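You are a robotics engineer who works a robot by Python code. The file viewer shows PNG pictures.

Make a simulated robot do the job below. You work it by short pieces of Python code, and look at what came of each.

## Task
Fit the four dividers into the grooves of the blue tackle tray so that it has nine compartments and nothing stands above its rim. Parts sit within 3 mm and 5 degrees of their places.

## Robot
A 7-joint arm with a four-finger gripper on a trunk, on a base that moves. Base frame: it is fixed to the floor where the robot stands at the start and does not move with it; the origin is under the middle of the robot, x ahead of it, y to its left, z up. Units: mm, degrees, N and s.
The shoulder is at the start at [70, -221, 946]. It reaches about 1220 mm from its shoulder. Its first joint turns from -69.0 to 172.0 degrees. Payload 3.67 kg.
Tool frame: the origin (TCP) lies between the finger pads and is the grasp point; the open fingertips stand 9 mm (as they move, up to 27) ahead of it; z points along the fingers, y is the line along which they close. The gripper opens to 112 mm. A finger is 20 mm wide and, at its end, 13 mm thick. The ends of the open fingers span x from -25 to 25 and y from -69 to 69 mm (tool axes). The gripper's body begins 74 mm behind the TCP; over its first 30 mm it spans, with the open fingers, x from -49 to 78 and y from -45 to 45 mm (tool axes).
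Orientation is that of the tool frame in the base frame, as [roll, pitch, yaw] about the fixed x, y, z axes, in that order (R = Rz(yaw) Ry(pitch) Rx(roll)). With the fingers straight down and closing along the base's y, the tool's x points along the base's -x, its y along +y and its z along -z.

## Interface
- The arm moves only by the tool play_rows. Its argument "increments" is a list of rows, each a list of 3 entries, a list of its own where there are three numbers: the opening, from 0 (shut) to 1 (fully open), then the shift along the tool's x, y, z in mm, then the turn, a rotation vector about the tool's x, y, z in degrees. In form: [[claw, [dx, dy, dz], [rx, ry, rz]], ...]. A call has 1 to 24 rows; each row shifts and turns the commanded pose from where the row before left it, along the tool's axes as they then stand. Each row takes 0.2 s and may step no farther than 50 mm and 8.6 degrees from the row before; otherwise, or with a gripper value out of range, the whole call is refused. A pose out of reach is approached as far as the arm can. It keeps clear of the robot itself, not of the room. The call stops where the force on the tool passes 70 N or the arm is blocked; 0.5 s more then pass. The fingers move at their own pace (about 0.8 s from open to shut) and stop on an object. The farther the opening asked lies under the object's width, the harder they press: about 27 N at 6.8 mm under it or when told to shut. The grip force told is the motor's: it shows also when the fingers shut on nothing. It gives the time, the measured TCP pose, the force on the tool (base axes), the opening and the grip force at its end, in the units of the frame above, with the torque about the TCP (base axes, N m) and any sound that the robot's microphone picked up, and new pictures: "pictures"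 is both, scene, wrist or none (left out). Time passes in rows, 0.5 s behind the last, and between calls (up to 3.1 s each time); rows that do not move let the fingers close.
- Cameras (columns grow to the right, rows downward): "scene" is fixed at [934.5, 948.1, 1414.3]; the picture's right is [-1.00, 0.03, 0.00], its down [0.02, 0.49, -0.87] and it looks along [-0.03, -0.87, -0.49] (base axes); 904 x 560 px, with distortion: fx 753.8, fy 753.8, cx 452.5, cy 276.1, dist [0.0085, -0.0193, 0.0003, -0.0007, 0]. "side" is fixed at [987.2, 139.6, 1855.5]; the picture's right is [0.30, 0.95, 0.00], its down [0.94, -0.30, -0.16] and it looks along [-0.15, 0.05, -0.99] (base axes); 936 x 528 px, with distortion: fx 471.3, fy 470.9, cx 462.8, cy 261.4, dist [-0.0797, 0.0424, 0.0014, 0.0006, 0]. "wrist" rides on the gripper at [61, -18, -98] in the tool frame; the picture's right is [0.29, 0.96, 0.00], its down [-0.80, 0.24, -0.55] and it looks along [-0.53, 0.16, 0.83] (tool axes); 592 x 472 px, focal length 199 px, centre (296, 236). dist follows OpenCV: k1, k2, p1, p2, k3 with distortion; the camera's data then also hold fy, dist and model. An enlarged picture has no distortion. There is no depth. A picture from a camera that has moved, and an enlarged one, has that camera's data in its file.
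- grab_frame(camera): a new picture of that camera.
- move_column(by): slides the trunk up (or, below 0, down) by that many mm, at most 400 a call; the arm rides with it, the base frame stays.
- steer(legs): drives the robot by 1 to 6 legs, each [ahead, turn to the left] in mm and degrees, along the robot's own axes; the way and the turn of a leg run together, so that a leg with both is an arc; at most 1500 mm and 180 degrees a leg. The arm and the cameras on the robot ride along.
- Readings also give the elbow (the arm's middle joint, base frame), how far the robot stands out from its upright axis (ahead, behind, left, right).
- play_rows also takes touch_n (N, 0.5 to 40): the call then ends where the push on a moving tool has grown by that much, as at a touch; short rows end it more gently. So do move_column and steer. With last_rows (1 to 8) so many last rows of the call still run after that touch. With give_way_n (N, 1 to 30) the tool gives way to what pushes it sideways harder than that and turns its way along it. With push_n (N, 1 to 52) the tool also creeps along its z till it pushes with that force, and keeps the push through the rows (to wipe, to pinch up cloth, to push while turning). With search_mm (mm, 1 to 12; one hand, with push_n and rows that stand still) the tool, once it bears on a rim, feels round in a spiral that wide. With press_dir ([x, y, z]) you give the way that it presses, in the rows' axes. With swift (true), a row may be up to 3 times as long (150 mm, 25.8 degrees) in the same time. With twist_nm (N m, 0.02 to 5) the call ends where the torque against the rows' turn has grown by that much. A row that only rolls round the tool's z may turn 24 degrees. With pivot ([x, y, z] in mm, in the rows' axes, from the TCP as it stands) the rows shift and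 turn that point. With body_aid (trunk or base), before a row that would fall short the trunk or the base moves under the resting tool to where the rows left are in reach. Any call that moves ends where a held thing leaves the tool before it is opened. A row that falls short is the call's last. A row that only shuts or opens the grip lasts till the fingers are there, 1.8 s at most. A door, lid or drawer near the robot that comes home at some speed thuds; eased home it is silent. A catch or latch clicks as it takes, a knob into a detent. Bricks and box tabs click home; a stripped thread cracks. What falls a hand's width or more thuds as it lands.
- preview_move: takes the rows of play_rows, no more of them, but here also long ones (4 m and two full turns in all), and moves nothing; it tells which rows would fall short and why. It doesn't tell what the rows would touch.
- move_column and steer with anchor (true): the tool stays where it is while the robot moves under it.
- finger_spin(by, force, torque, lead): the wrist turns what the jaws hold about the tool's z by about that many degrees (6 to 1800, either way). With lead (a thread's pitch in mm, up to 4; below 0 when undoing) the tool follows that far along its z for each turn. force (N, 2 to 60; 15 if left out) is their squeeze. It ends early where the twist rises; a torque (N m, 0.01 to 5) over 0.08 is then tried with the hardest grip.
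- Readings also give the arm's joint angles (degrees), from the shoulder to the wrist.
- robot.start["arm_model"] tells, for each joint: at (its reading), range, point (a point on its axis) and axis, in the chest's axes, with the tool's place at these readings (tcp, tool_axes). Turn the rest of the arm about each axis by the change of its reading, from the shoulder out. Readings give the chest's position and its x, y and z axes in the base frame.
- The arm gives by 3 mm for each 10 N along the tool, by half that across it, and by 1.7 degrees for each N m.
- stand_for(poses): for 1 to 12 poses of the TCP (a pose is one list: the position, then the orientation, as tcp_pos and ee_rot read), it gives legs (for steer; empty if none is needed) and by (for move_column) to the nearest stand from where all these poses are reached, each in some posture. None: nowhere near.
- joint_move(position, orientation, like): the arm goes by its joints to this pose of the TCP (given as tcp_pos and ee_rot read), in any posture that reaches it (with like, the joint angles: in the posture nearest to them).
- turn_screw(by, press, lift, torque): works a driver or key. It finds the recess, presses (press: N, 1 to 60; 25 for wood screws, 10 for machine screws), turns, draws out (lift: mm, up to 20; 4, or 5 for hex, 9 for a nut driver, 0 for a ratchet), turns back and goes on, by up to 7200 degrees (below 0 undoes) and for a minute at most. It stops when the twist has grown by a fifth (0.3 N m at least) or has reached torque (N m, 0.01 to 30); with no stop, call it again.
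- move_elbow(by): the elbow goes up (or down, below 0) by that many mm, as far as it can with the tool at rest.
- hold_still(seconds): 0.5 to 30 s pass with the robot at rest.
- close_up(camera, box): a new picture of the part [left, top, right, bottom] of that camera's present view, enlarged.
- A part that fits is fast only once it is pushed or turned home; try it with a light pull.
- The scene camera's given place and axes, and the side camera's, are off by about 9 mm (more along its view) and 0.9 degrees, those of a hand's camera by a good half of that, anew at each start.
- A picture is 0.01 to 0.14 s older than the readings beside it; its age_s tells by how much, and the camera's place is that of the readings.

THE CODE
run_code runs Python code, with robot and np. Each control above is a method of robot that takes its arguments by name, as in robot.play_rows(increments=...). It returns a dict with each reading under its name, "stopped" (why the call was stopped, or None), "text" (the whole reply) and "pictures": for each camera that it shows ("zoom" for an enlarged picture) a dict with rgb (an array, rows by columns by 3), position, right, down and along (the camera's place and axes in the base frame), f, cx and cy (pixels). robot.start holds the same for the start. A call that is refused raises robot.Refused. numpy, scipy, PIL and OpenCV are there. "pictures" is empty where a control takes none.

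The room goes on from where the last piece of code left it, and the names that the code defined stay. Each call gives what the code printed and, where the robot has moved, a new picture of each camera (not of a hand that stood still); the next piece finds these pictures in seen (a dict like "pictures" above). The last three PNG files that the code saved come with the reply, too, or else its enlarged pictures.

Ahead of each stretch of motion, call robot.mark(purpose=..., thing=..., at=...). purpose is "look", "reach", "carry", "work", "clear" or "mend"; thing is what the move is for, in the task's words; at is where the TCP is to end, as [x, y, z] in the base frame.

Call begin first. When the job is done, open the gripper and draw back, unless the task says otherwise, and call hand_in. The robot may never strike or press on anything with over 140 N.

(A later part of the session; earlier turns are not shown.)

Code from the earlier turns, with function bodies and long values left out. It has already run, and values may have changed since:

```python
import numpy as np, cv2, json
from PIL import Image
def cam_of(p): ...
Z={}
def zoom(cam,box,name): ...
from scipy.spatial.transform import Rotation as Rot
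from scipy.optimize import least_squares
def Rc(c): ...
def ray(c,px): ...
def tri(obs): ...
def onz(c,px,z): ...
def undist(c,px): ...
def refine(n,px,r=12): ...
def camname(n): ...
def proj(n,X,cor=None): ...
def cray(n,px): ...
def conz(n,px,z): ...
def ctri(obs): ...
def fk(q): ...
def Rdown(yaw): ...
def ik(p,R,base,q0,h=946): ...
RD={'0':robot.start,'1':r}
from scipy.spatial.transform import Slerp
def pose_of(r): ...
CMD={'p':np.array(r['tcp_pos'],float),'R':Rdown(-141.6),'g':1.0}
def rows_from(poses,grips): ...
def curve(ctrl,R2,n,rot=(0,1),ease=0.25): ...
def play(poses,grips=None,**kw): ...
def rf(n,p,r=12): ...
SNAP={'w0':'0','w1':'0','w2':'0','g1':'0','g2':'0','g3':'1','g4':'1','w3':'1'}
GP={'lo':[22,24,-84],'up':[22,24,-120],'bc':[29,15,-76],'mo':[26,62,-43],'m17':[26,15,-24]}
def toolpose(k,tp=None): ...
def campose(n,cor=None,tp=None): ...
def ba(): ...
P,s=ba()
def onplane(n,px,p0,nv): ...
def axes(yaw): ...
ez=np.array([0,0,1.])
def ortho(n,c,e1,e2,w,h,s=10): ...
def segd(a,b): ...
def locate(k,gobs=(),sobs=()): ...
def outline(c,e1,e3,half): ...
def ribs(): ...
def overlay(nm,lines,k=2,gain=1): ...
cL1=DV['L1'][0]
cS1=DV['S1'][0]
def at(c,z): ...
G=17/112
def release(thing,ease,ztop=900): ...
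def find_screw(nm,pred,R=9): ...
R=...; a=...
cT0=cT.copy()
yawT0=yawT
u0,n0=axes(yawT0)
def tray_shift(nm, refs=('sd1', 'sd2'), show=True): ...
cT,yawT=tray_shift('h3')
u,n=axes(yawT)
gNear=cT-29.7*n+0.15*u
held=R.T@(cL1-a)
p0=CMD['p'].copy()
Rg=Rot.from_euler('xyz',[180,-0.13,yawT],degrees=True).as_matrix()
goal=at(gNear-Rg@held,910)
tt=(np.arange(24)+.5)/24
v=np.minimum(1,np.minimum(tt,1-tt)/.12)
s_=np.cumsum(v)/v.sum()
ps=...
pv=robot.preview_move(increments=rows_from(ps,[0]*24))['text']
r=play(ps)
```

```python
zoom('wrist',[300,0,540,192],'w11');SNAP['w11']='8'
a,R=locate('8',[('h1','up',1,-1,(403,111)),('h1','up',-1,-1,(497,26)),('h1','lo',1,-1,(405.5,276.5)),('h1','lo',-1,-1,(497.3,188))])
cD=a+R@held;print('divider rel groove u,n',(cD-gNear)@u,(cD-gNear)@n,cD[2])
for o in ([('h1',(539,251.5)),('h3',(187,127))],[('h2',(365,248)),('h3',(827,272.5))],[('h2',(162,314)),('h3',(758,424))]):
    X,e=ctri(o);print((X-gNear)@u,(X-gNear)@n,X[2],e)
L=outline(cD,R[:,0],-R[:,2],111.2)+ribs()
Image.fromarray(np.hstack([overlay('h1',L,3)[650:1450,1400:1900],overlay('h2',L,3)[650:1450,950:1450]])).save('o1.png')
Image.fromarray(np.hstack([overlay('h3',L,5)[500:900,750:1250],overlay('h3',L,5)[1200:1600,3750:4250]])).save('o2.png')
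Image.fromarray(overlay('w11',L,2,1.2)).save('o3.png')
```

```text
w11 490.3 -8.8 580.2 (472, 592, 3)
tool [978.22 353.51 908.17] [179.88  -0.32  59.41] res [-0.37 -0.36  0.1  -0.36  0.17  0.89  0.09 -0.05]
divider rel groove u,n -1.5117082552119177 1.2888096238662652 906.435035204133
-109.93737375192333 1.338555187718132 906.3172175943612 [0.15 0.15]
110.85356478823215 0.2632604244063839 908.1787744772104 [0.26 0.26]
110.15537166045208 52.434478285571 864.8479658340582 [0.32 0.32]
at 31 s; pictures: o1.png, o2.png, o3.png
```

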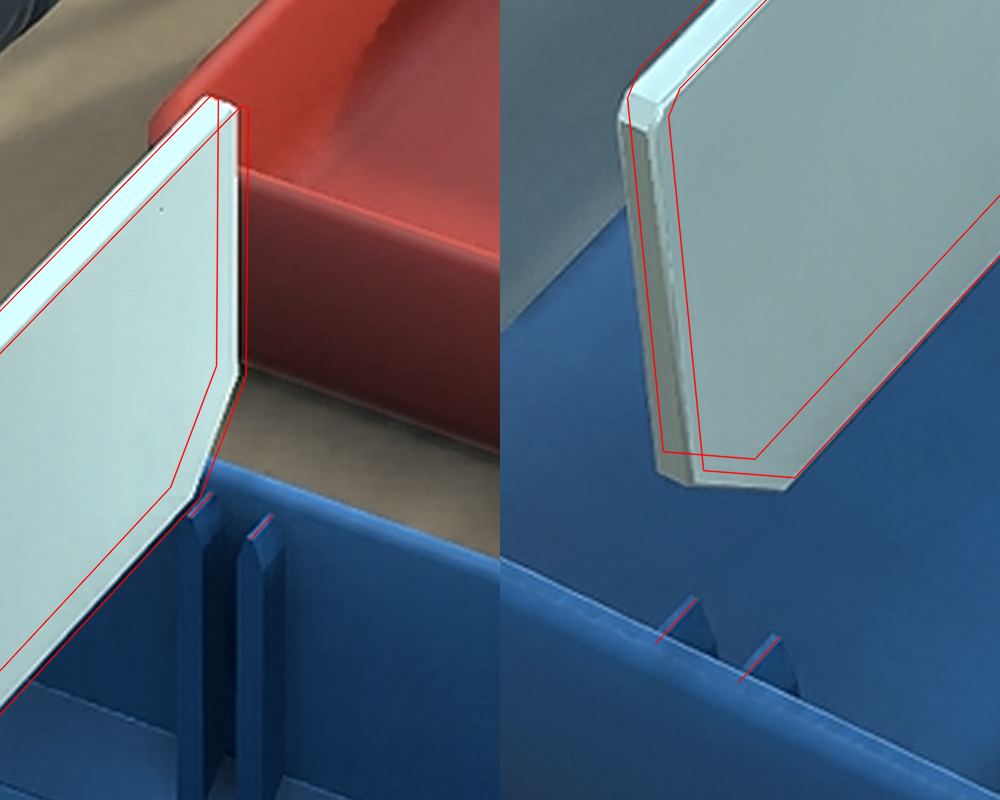

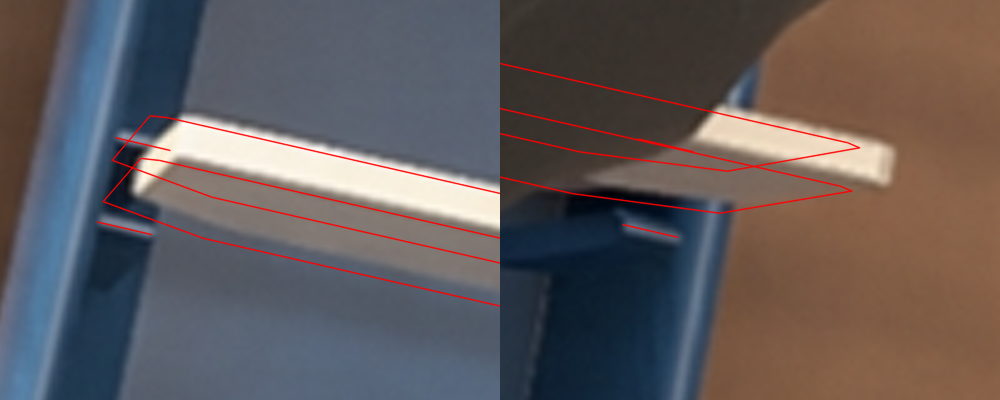

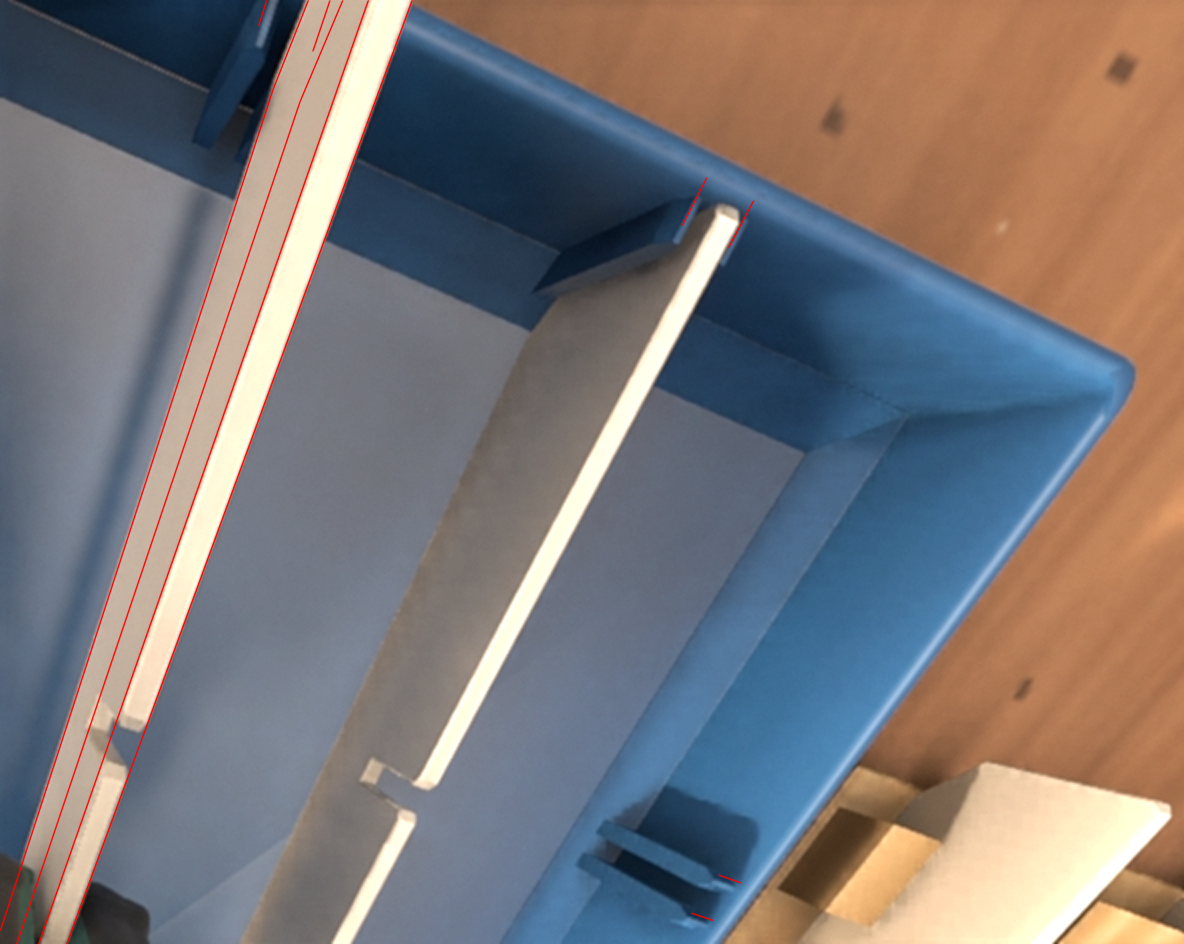

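```python
dR=Rot.from_rotvec(np.radians(-0.25*ez-0.3*n)).as_matrix()
print((dR@u*110))
p1=CMD['p']-0.8*n-0.4*u;R1=dR@CMD['R'];z0=p1[2]
goal=p1-[0,0,46.5]
robot.mark(purpose='carry',thing='second long divider',at=(goal+[0,0,2]).tolist())
ps=[(p1-[0,0,d],R1) for d in [2,5,9,13,18,23,28,33,37.5,41.5,44.5,46.5]]
pv=robot.preview_move(increments=rows_from(ps,[0]*24))['text'];print(pv);assert 'every row' in pv
r=play(ps,touch_n=10);RD['9']=r
zoom('scene',[335,345,485,438],'h1');zoom('scene',[250,457,400,550],'h2');zoom('side',[480,262,636,350],'h3');SNAP.update(h1='9',h2='9',h3='9')
```

```text
[56.67 94.27 -0.58]
every row is in reach
time: 33.4
tcp_pos: [977.1, 354.6, 866.7]
ee_rot: [179.8, -0.1, 59.4]
ft_force: [-1.0, 0.3, 7.4]
ft_torque: [0.02, -0.02, -0.01]
opening: 2.7
finger_force: 23.3
joint angles: [157.9, -14.2, -19.1, 121.1, 28.3, -44.8, 125.0]
elbow: [615.0, 309.7, 1401.0]
joints allow a turn about the tool's z of: [0.0, -360.0]
trunk travel left (down, up): [-394.0, 446.0]
robot x, y, heading: [322.6, 208.8, 38.5]
stands out: [678.0, 280.0, 300.0, 362.0]
chest position: [320.2, 211.4, 945.2]
chest axes: [[0.7831, 0.6218, 0.0002], [-0.6218, 0.7831, 0.0], [-0.0002, -0.0001, 1.0]]
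CMD [977.   355.54 863.5 ] [180.     0.17  58.99]
h1 4544.0 708.0 -413.1 (564, 904, 3)
h2 4548.9 1219.9 -1088.4 (564, 904, 3)
h3 2780.4 -99.5 -3.1 (526, 936, 3)
at 33 s; pictures: scene, wrist, side, 086_zoom.png, 087_zoom.png, 088_zoom.png
```

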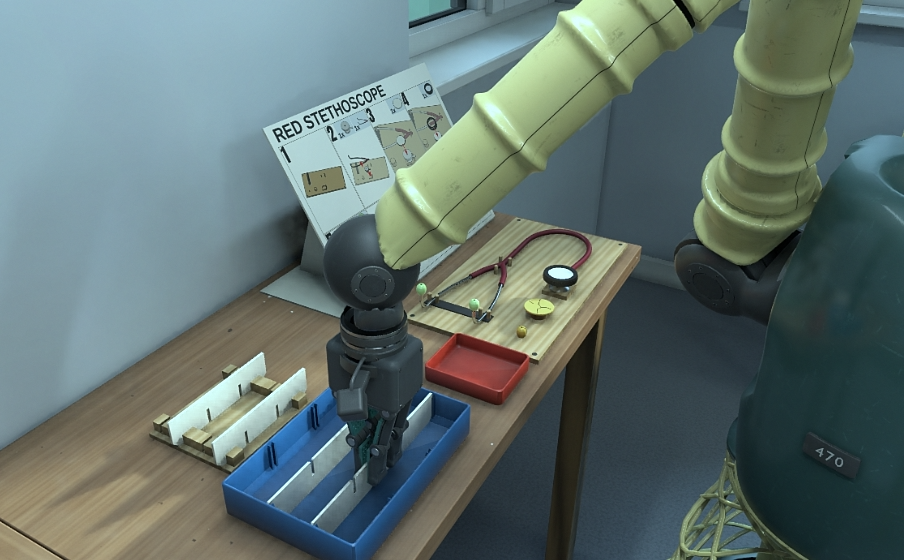

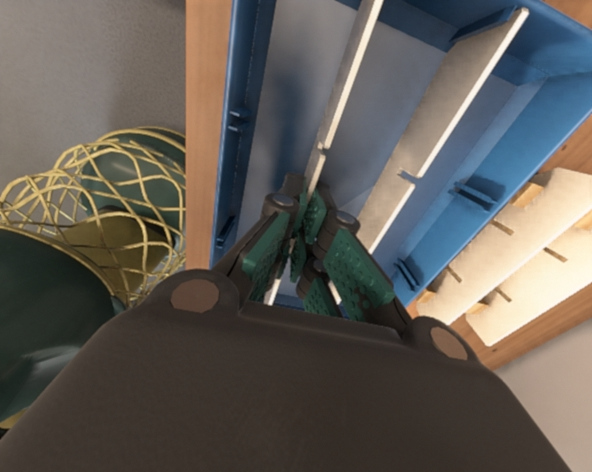

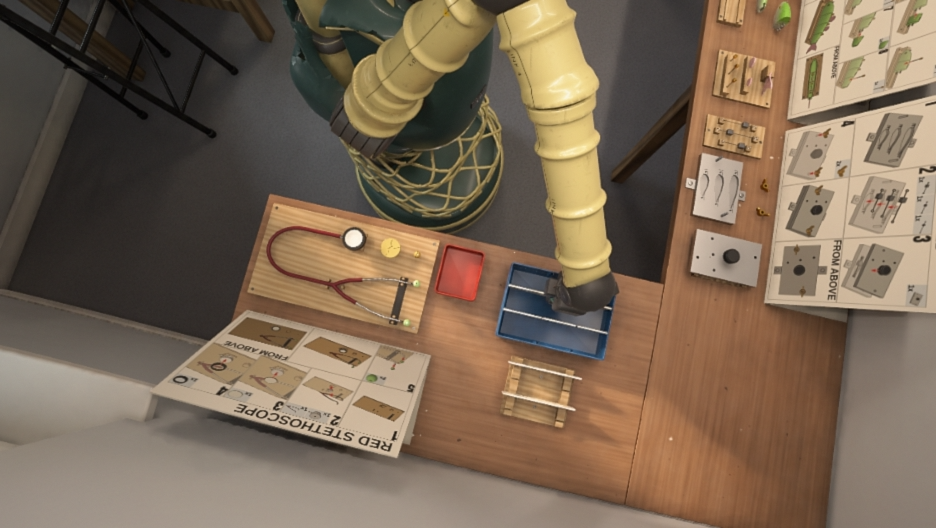

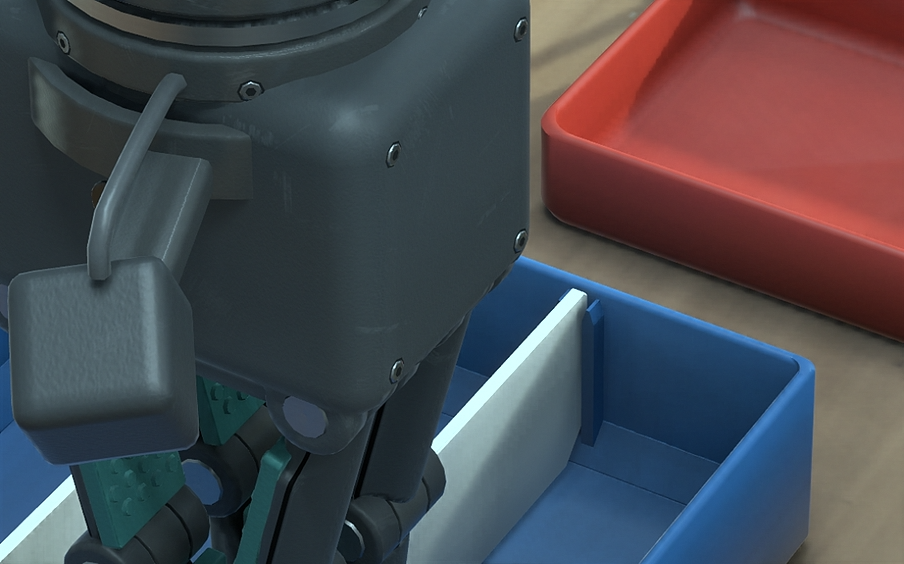

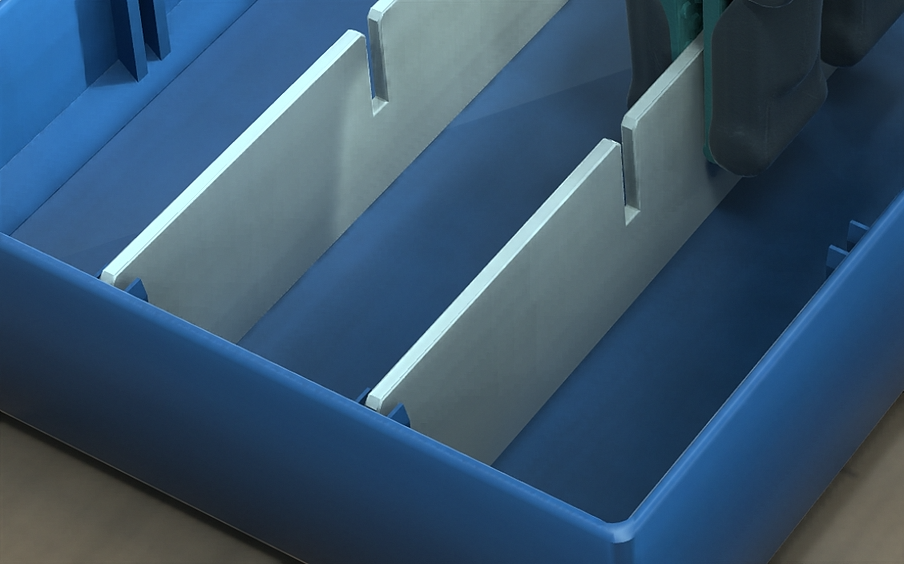

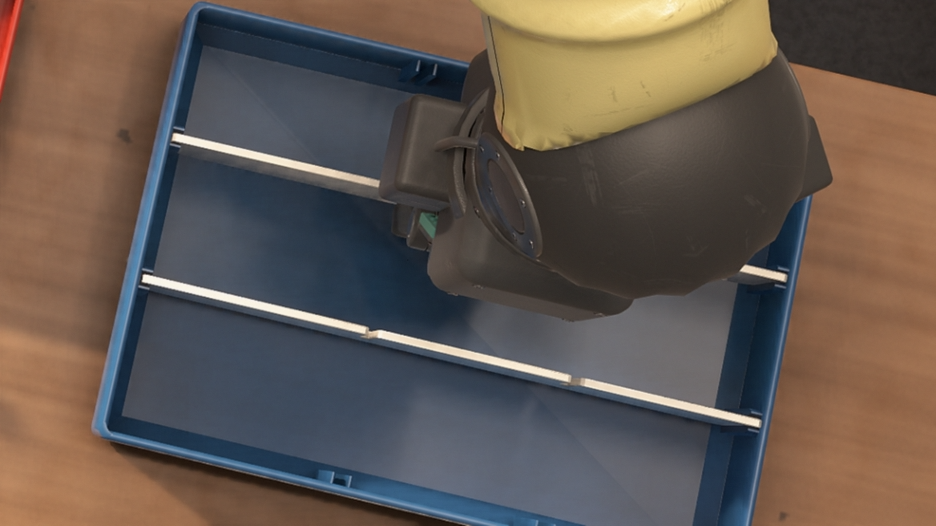

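```python
for o in ([('h1',(577,290)),('h3',(175,137))],[('h2',(375,394)),('h3',(784,279))]):
    X,e=ctri(o);print((X-gNear)@u,(X-gNear)@n,X[2],e)
r=release('second long divider',2);RD['10']=r
zoom('scene',[335,310,485,403],'h1');zoom('wrist',[200,0,560,287],'w11');zoom('side',[480,272,636,360],'h3');zoom('side',[462,348,618,436],'h4');SNAP.update(h1='10',w11='10')
Image.fromarray(Z['h1']['rgb']).save('o1.png');Image.fromarray(overlay('w11',ribs(),2,1.1)).save('o2.png');Image.fromarray(Z['h4']['rgb']).save('o3.png')
cT,yawT=tray_shift('h3');u,n=axes(yawT)
```

```text
-110.16989423503213 0.5388966402831009 864.1855490400776 [0.14 0.14]
109.95190984888484 0.45878228765144174 864.5719890104041 [0.3 0.3]
time: 35.2
tcp_pos: [977.2, 354.4, 899.1]
ee_rot: [-179.9, 0.1, 59.4]
ft_force: [-0.2, -0.9, 0.1]
ft_torque: [0.0, 0.02, -0.02]
opening: 16.7
finger_force: 0.0
joint angles: [160.2, -15.1, -20.2, 119.7, 27.2, -49.4, 125.6]
elbow: [594.6, 305.6, 1408.3]
joints allow a turn about the tool's z of: [0.0, -360.0]
trunk travel left (down, up): [-394.0, 446.0]
robot x, y, heading: [322.6, 208.8, 38.5]
stands out: [679.0, 280.0, 300.0, 363.0]
chest position: [321.4, 211.0, 945.5]
chest axes: [[0.7831, 0.6218, -0.0003], [-0.6218, 0.7831, 0.0003], [0.0005, -0.0001, 1.0]]
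CMD [977.   355.54 900.  ] [180.     0.17  58.99]
h1 4544.0 708.0 -202.5 (564, 904, 3)
w11 328.0 157.9 388.1 (472, 592, 3)
h3 2780.4 -99.8 -62.9 (526, 936, 3)
h4 2733.3 13.1 -503.6 (526, 936, 3)
[[-108.    -29.7    -0.8     0.2     0.38]
 [ 108.    -29.7    -3.4    -2.4     0.38]
 [  45.    -73.      2.7     3.9     0.2 ]
 [ -27.85   73.     -0.7     0.2     0.93]
 [  45.     73.     -0.6     0.2     0.95]
 [-111.     76.     -0.8     0.2     0.96]
 [ 111.    -76.     -3.5     1.5     0.11]]
du,dn,dyaw -0.6987185224171188 0.2005445217130266 -0.000997307770743393
at 35 s; pictures: scene, wrist, side, o1.png, o2.png, o3.png
```

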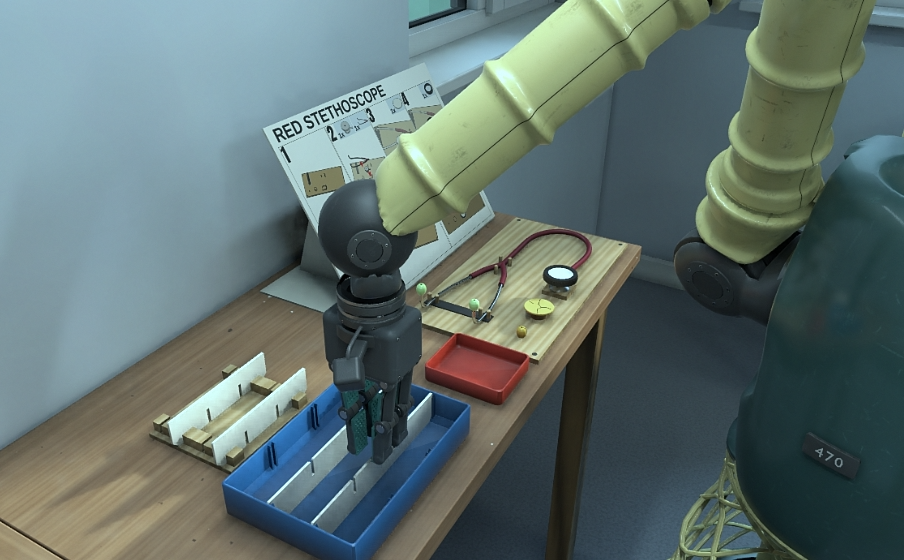

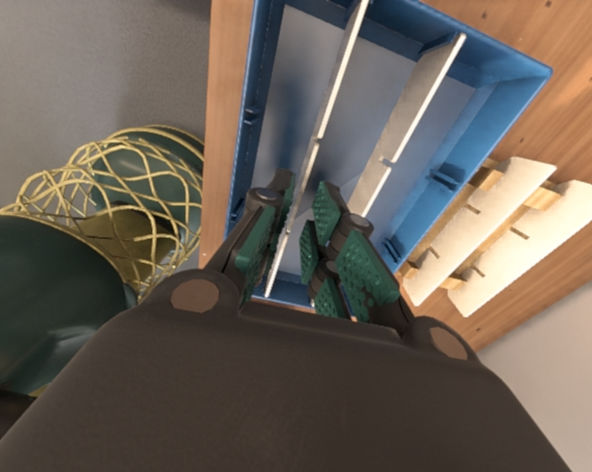

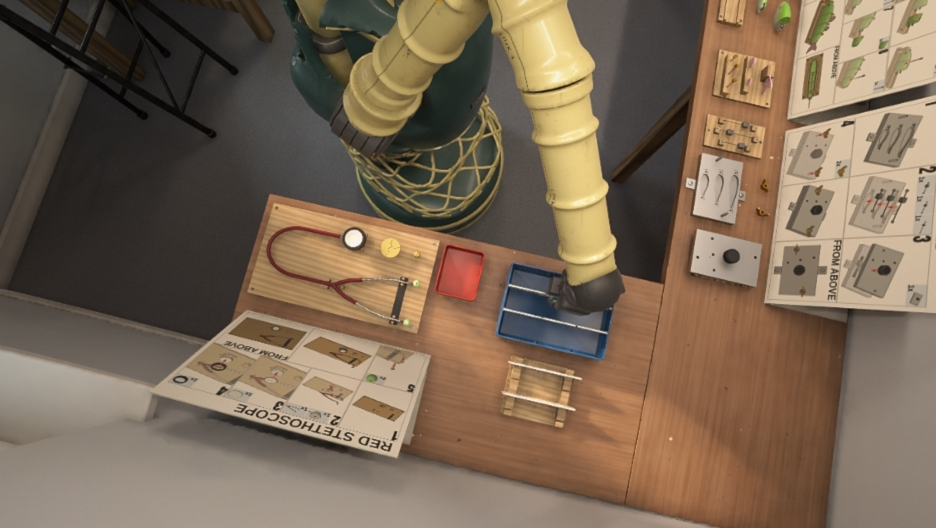

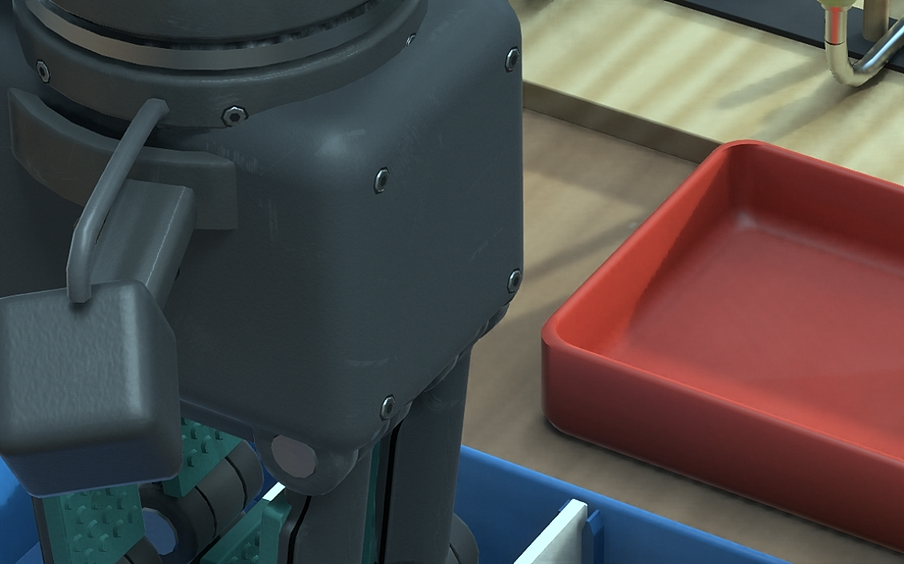

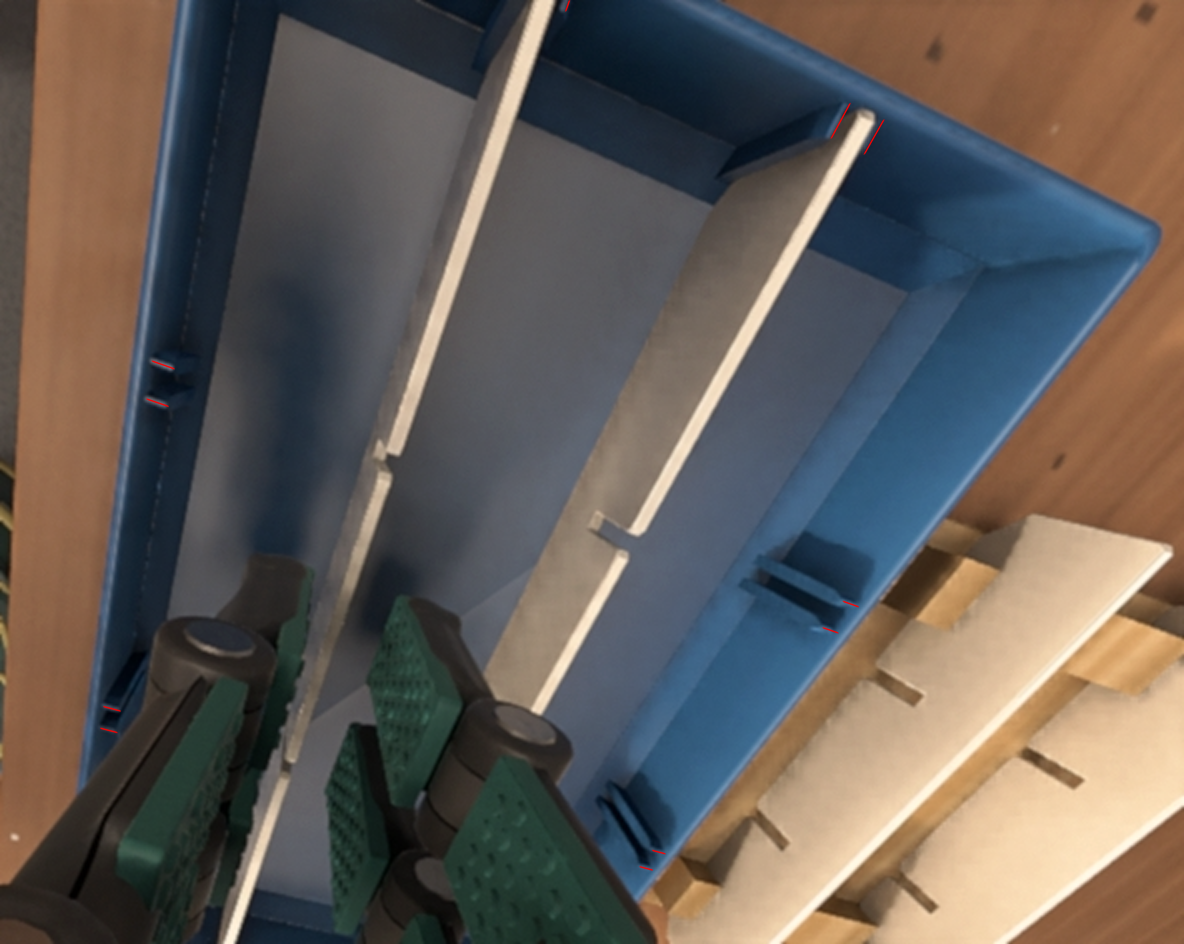

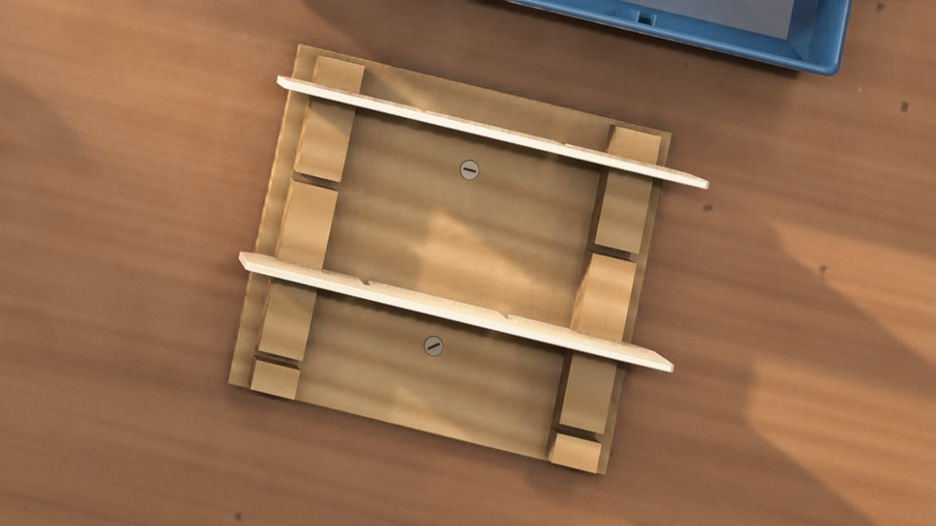

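```python
P['t7']=conz('h4',refine('h4',np.array([904.5,106.5]),12),820.5);P['t11']=conz('h4',refine('h4',np.array([707.5,208]),10),820.5)
a,R=locate('10',[('h1','up',1,-1,(382,180.5)),('h1','up',-1,-1,(513,59.5)),('h1','lo',1,-1,(388,407.5)),('h1','lo',-1,-1,(515,281.5))],[('w11','t7',refine('w11',np.array([573,6.]),6)),('w11','t11',(529,230.5)),('w11','t5',(7.3,418.3))])
CMD['p']=a.copy();CMD['R']=R.copy()
uR,nR=axes(59.3)
goal=at(cS1-21.9*uR,871);p0=CMD['p'].copy()
robot.mark(purpose='reach',thing='first short divider',at=goal.tolist())
ps=curve([at(p0*.8+goal*.2,920),at(goal,922),at(goal,892),goal],Rdown(59.3),10,ease=.35)
pv=robot.preview_move(increments=rows_from(ps,[G]*24))['text'];print(pv);assert 'every row' in pv
r=play(ps,G);RD['11']=r
zoom('scene',[180,270,380,450],'h1');zoom('wrist',[200,0,560,287],'w11');zoom('side',[462,318,618,406],'h3');SNAP.update(h1='11',w11='11')
```

```text
tool [977.79 354.2  899.31] [-179.96    0.08   59.36] res [ 0.13 -0.25 -0.1  -0.4   0.02  0.76 -0.09 -0.23  0.25  0.11  0.02  0.01 -0.07  0.26]
every row is in reach
time: 37.5
tcp_pos: [1100.0, 257.2, 871.0]
ee_rot: [180.0, 0.0, 59.3]
ft_force: [0.6, 0.0, -0.5]
ft_torque: [0.01, 0.01, -0.01]
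opening: 16.7
finger_force: 0.1
joint angles: [152.2, -2.5, -29.3, 110.6, 20.8, -47.6, 119.2]
elbow: [722.1, 253.6, 1392.2]
joints allow a turn about the tool's z of: [60.0, -360.0]
trunk travel left (down, up): [-394.0, 446.0]
robot x, y, heading: [322.6, 208.8, 38.4]
stands out: [714.0, 280.0, 300.0, 518.0]
chest position: [321.3, 211.0, 945.8]
chest axes: [[0.7832, 0.6218, -0.0003], [-0.6218, 0.7832, 0.0003], [0.0004, 0.0, 1.0]]
CMD [1100.91  256.76  871.  ] [180.    0.   59.3]
h1 2363.3 991.8 19.2 (564, 904, 3)
w11 328.0 157.9 388.1 (472, 592, 3)
h3 2756.6 10.5 -331.5 (526, 936, 3)
at 38 s; pictures: scene, wrist, side, 098_zoom.png, 099_zoom.png, 100_zoom.png
```

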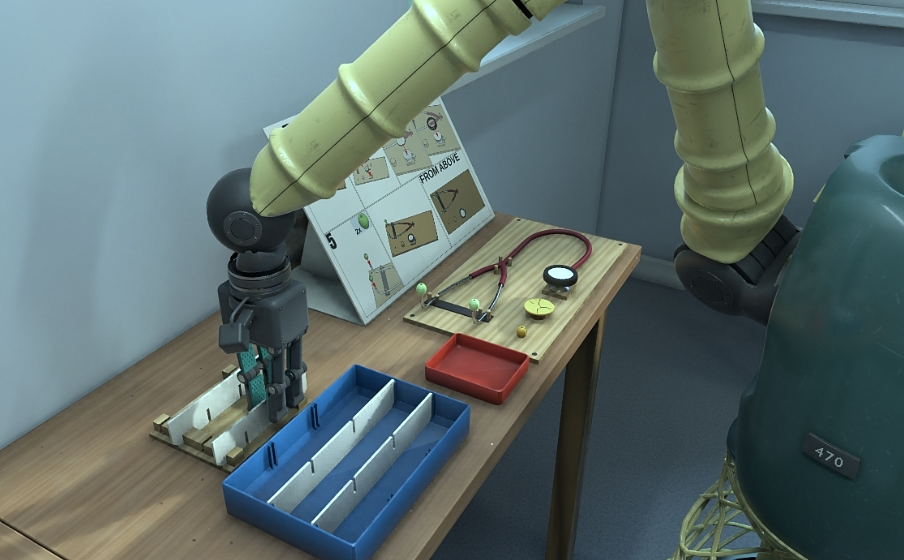

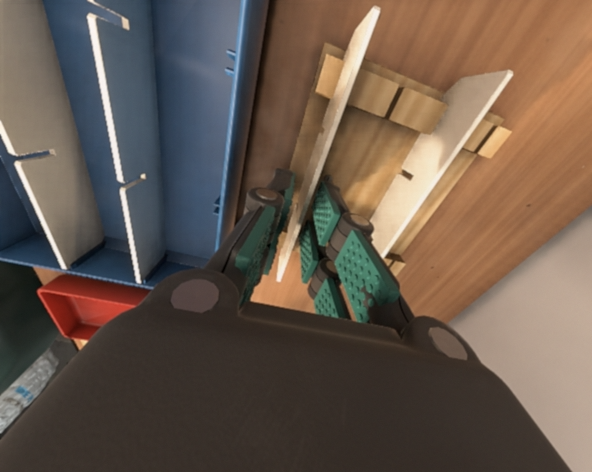

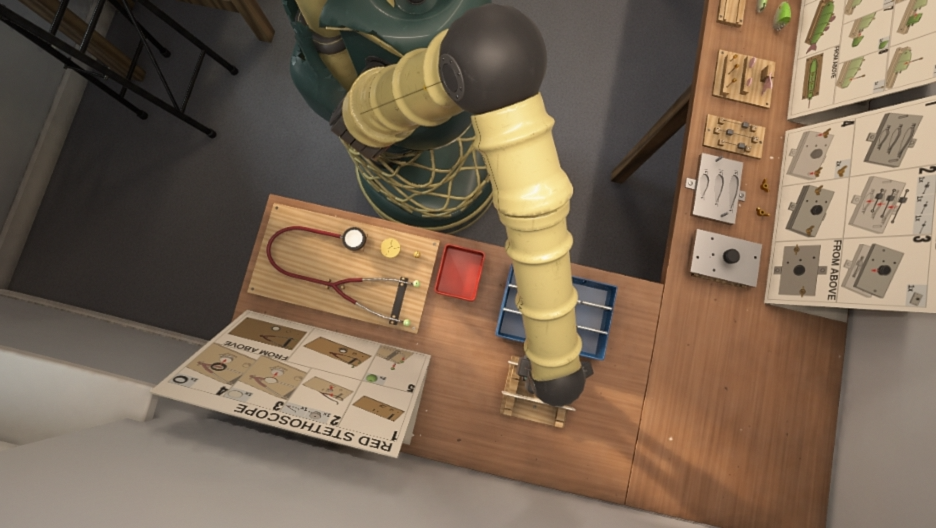

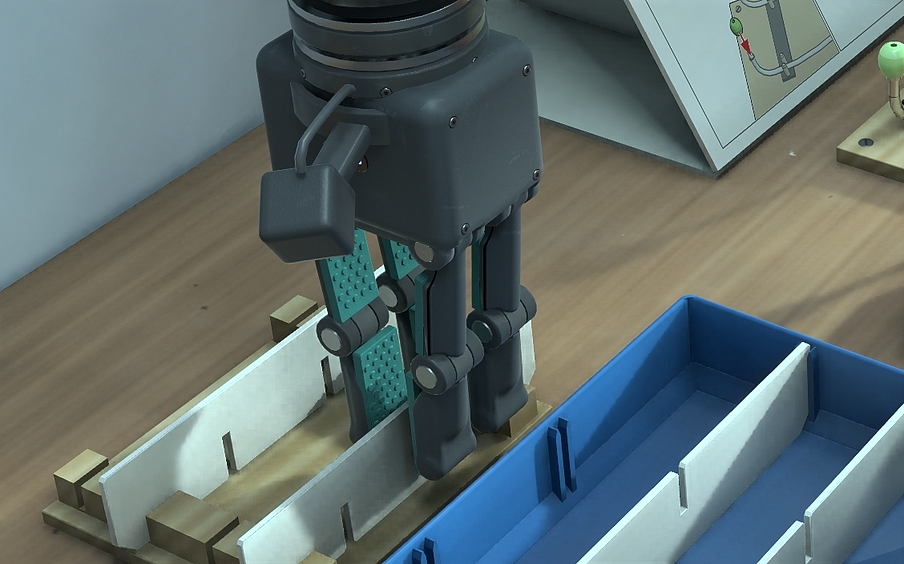

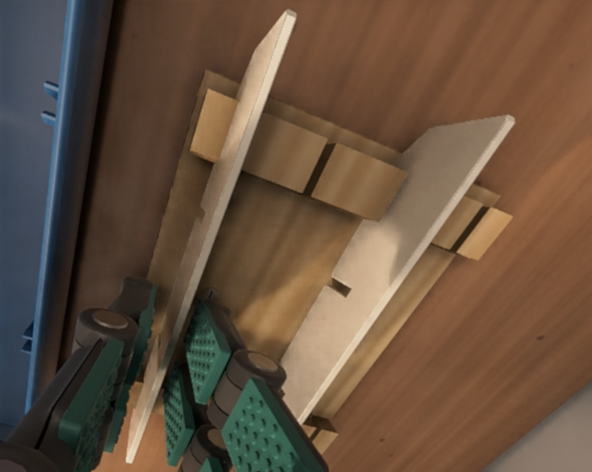

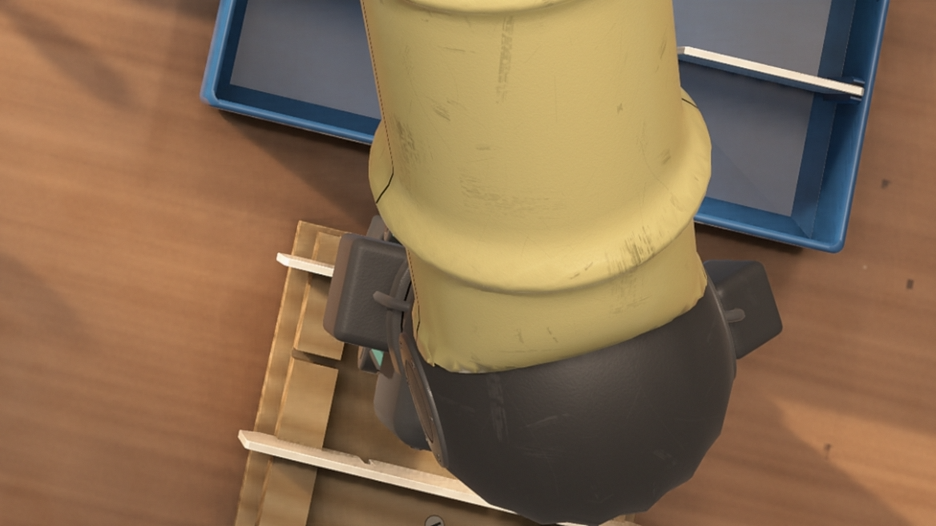

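```python
a,R=locate('11',[('h1','up',1,-1,(454,122)),('h1','up',-1,-1,(526.7,70)),('h1','lo',1,-1,(465,229.5)),('h1','lo',-1,-1,(536,175))],[('w11','t10',(540.5,338)),('w11','S1b',(290.5,14)),('w11','S2b',(510,120)),('w11','S1a',(130,461))])
held=R.T@(cS1-a);print('held',held)
assert abs(held[0]-22)<1.3 and abs(held[1])<1.3
held[1]=0;CMD['p']=a.copy();CMD['R']=R.copy()
r=play([(a,R)],0)
assert 1.5<r['opening']<4
gA=cT-27.85*u+0.3*n;gB=cT+45.05*u+0.3*n
p0=CMD['p'].copy();Rg=Rdown(yawT+90)
goal=at(gA-Rg@held,914)
robot.mark(purpose='carry',thing='first short divider',at=goal.tolist())
def carry(p0,goal,Rg,nl=4,nt=15):
    R0=CMD['R'];zs=p0[2]+np.array([5,17,33,48]);ps=[(at(p0,z),R0) for z in zs]
    keep=CMD['p'];CMD['p']=ps[-1][0]
    mid=curve([at(p0,942),at(goal,942),goal],R0,nt+1,ease=0);CMD['p']=keep
    tt=(np.arange(nt)+.5)/nt;v=np.minimum(1,np.minimum(tt,1-tt)/.25);s_=np.append(np.clip(np.cumsum(v)/v.sum(),0,1),1);sl=Slerp([0,1],Rot.from_matrix([R0,Rg]))
    return ps+[(p_,sl(k).as_matrix()) for (p_,_),k in zip(mid,s_)]
ps=carry(p0,goal,Rg)
pv=robot.preview_move(increments=rows_from(ps,[0]*24))['text'];print(pv);assert 'every row' in pv
r=play(ps);RD['12']=r
zoom('scene',[290,350,460,490],'h1');zoom('wrist',[200,0,560,287],'w11');zoom('side',[480,268,636,356],'h3');SNAP.update(h1='12',w11='12')
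```

```text
tool [1100.04  257.61  872.13] [179.97   0.03  59.28] res [-0.89 -0.01  0.19 -0.03  0.36 -0.32  0.89 -0.4  -0.26 -0.33 -0.37  0.18  0.75  0.14 -0.91  0.89]
held [21.62  1.17  7.08]
time: 38.4
tcp_pos: [1100.5, 257.8, 871.2]
ee_rot: [179.8, 0.0, 59.2]
ft_force: [2.8, -2.7, 0.8]
mean force: [1.34, -1.04, -0.15]
ft_torque: [-0.08, -0.06, -0.03]
opening: 3.0
finger_force: 23.9
joint angles: [152.2, -2.7, -29.4, 110.7, 20.8, -47.4, 119.3]
elbow: [717.7, 255.6, 1391.8]
joints allow a turn about the tool's z of: [60.0, -360.0]
trunk travel left (down, up): [-394.0, 446.0]
robot x, y, heading: [322.6, 208.8, 38.4]
stands out: [714.0, 280.0, 300.0, 518.0]
chest position: [321.4, 210.7, 945.7]
chest axes: [[0.7832, 0.6218, -0.0001], [-0.6218, 0.7832, 0.0007], [0.0005, -0.0004, 1.0]]
CMD [1100.04  257.61  872.13] [179.97   0.03  59.28]
every row is in reach
time: 42.8
tcp_pos: [1008.6, 303.8, 912.6]
ee_rot: [179.8, 0.2, 148.9]
ft_force: [-0.1, 0.2, -0.4]
ft_torque: [-0.01, -0.02, 0.01]
opening: 3.0
finger_force: 23.2
joint angles: [166.8, 9.4, -9.9, 118.7, -9.4, -46.8, 64.1]
elbow: [687.4, 103.3, 1438.1]
joints allow a turn about the tool's z of: [100.0, -280.0]
trunk travel left (down, up): [-394.0, 446.0]
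robot x, y, heading: [322.6, 208.8, 38.4]
stands out: [654.0, 280.0, 300.0, 407.0]
chest position: [321.3, 210.9, 946.0]
chest axes: [[0.7832, 0.6218, -0.0002], [-0.6218, 0.7832, 0.0004], [0.0004, -0.0002, 1.0]]
CMD [1007.68  304.69  914.  ] [180.     0.   149.22]
h1 3039.7 764.1 -297.9 (564, 904, 3)
w11 328.0 157.9 388.1 (472, 592, 3)
h3 2780.4 -99.8 -38.8 (526, 936, 3)
at 43 s; pictures: scene, wrist, side, 105_zoom.png, 106_zoom.png, 107_zoom.png
```

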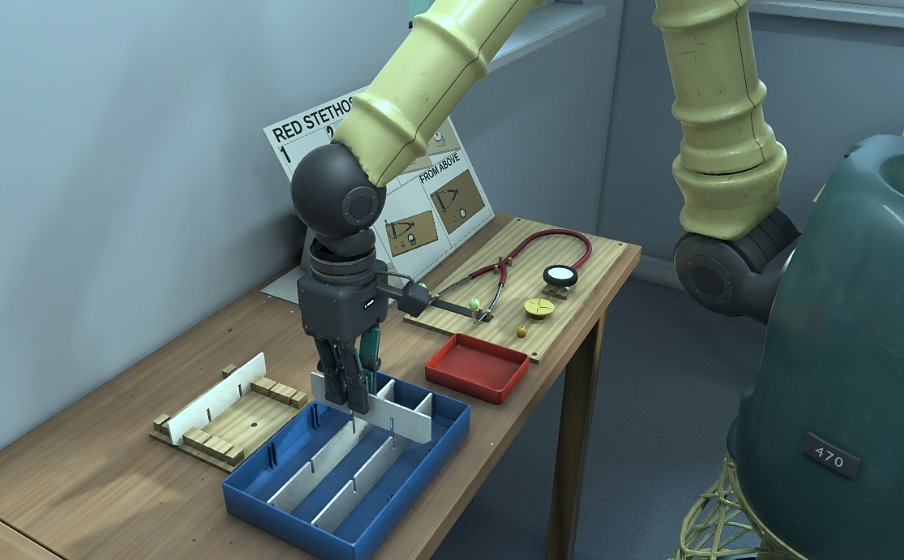

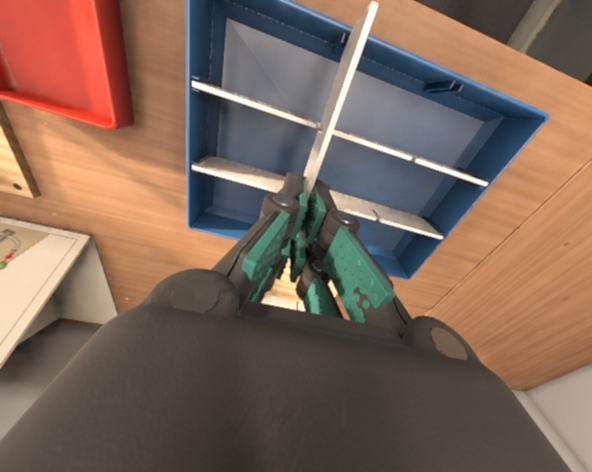

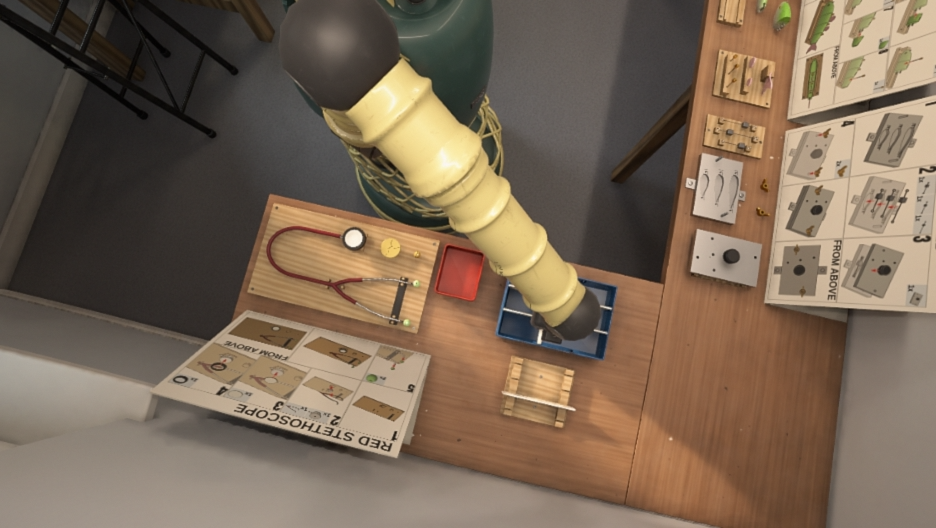

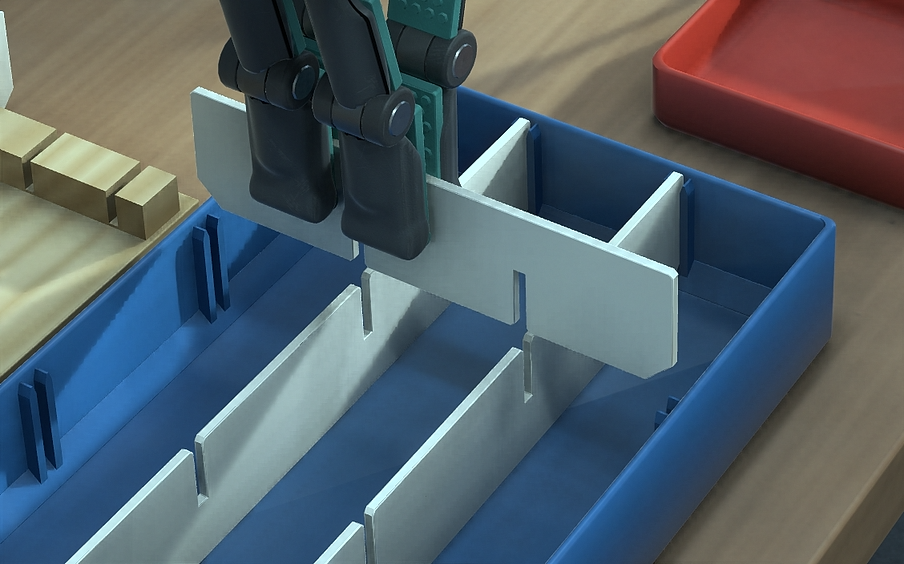

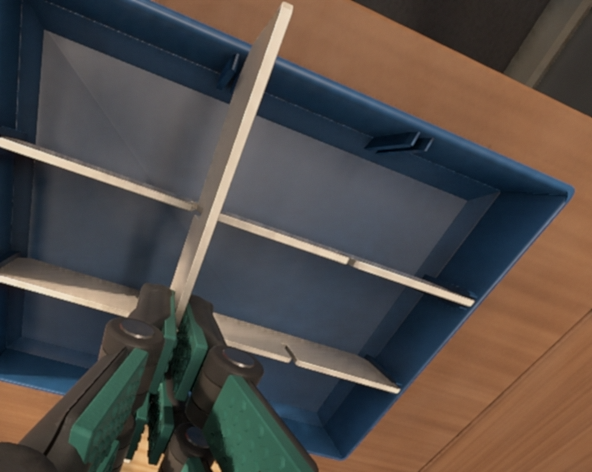

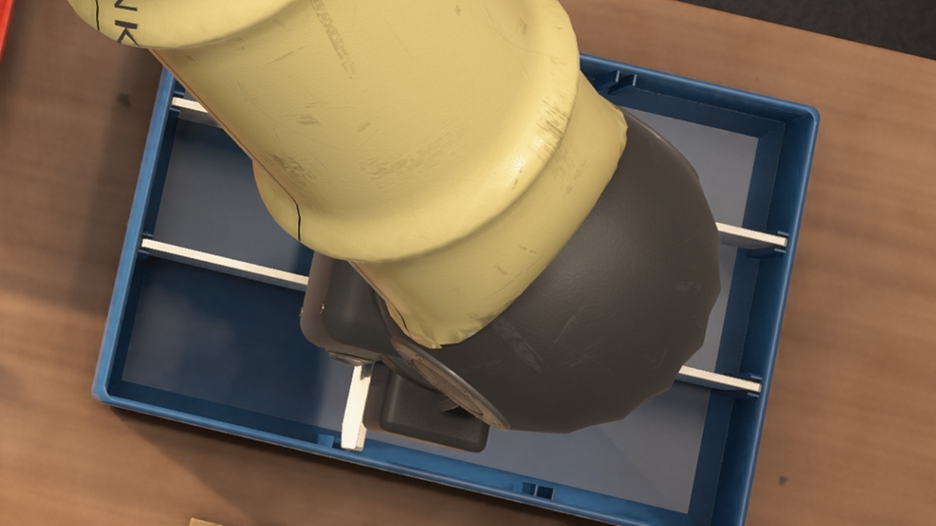

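```python
zoom('scene',[270,260,420,353],'g8');SNAP['g8']='12'
zoom('wrist',[280,0,500,175],'w12');SNAP['w12']='12'
a,R=toolpose('12');cD=a+R@held
L=outline(cD,R[:,0],-R[:,2],76.3)+ribs()
Image.fromarray(Z['g8']['rgb']).save('o1.png')
Image.fromarray(overlay('w12',L,2,1.3)).save('o2.png')
Image.fromarray(overlay('w12',[],2,1.4)).save('o3.png')
```

```text
g8 4548.9 1100.1 98.8 (564, 904, 3)
w12 536.7 43.1 635.1 (472, 592, 3)
at 43 s; pictures: o1.png, o2.png, o3.png
```

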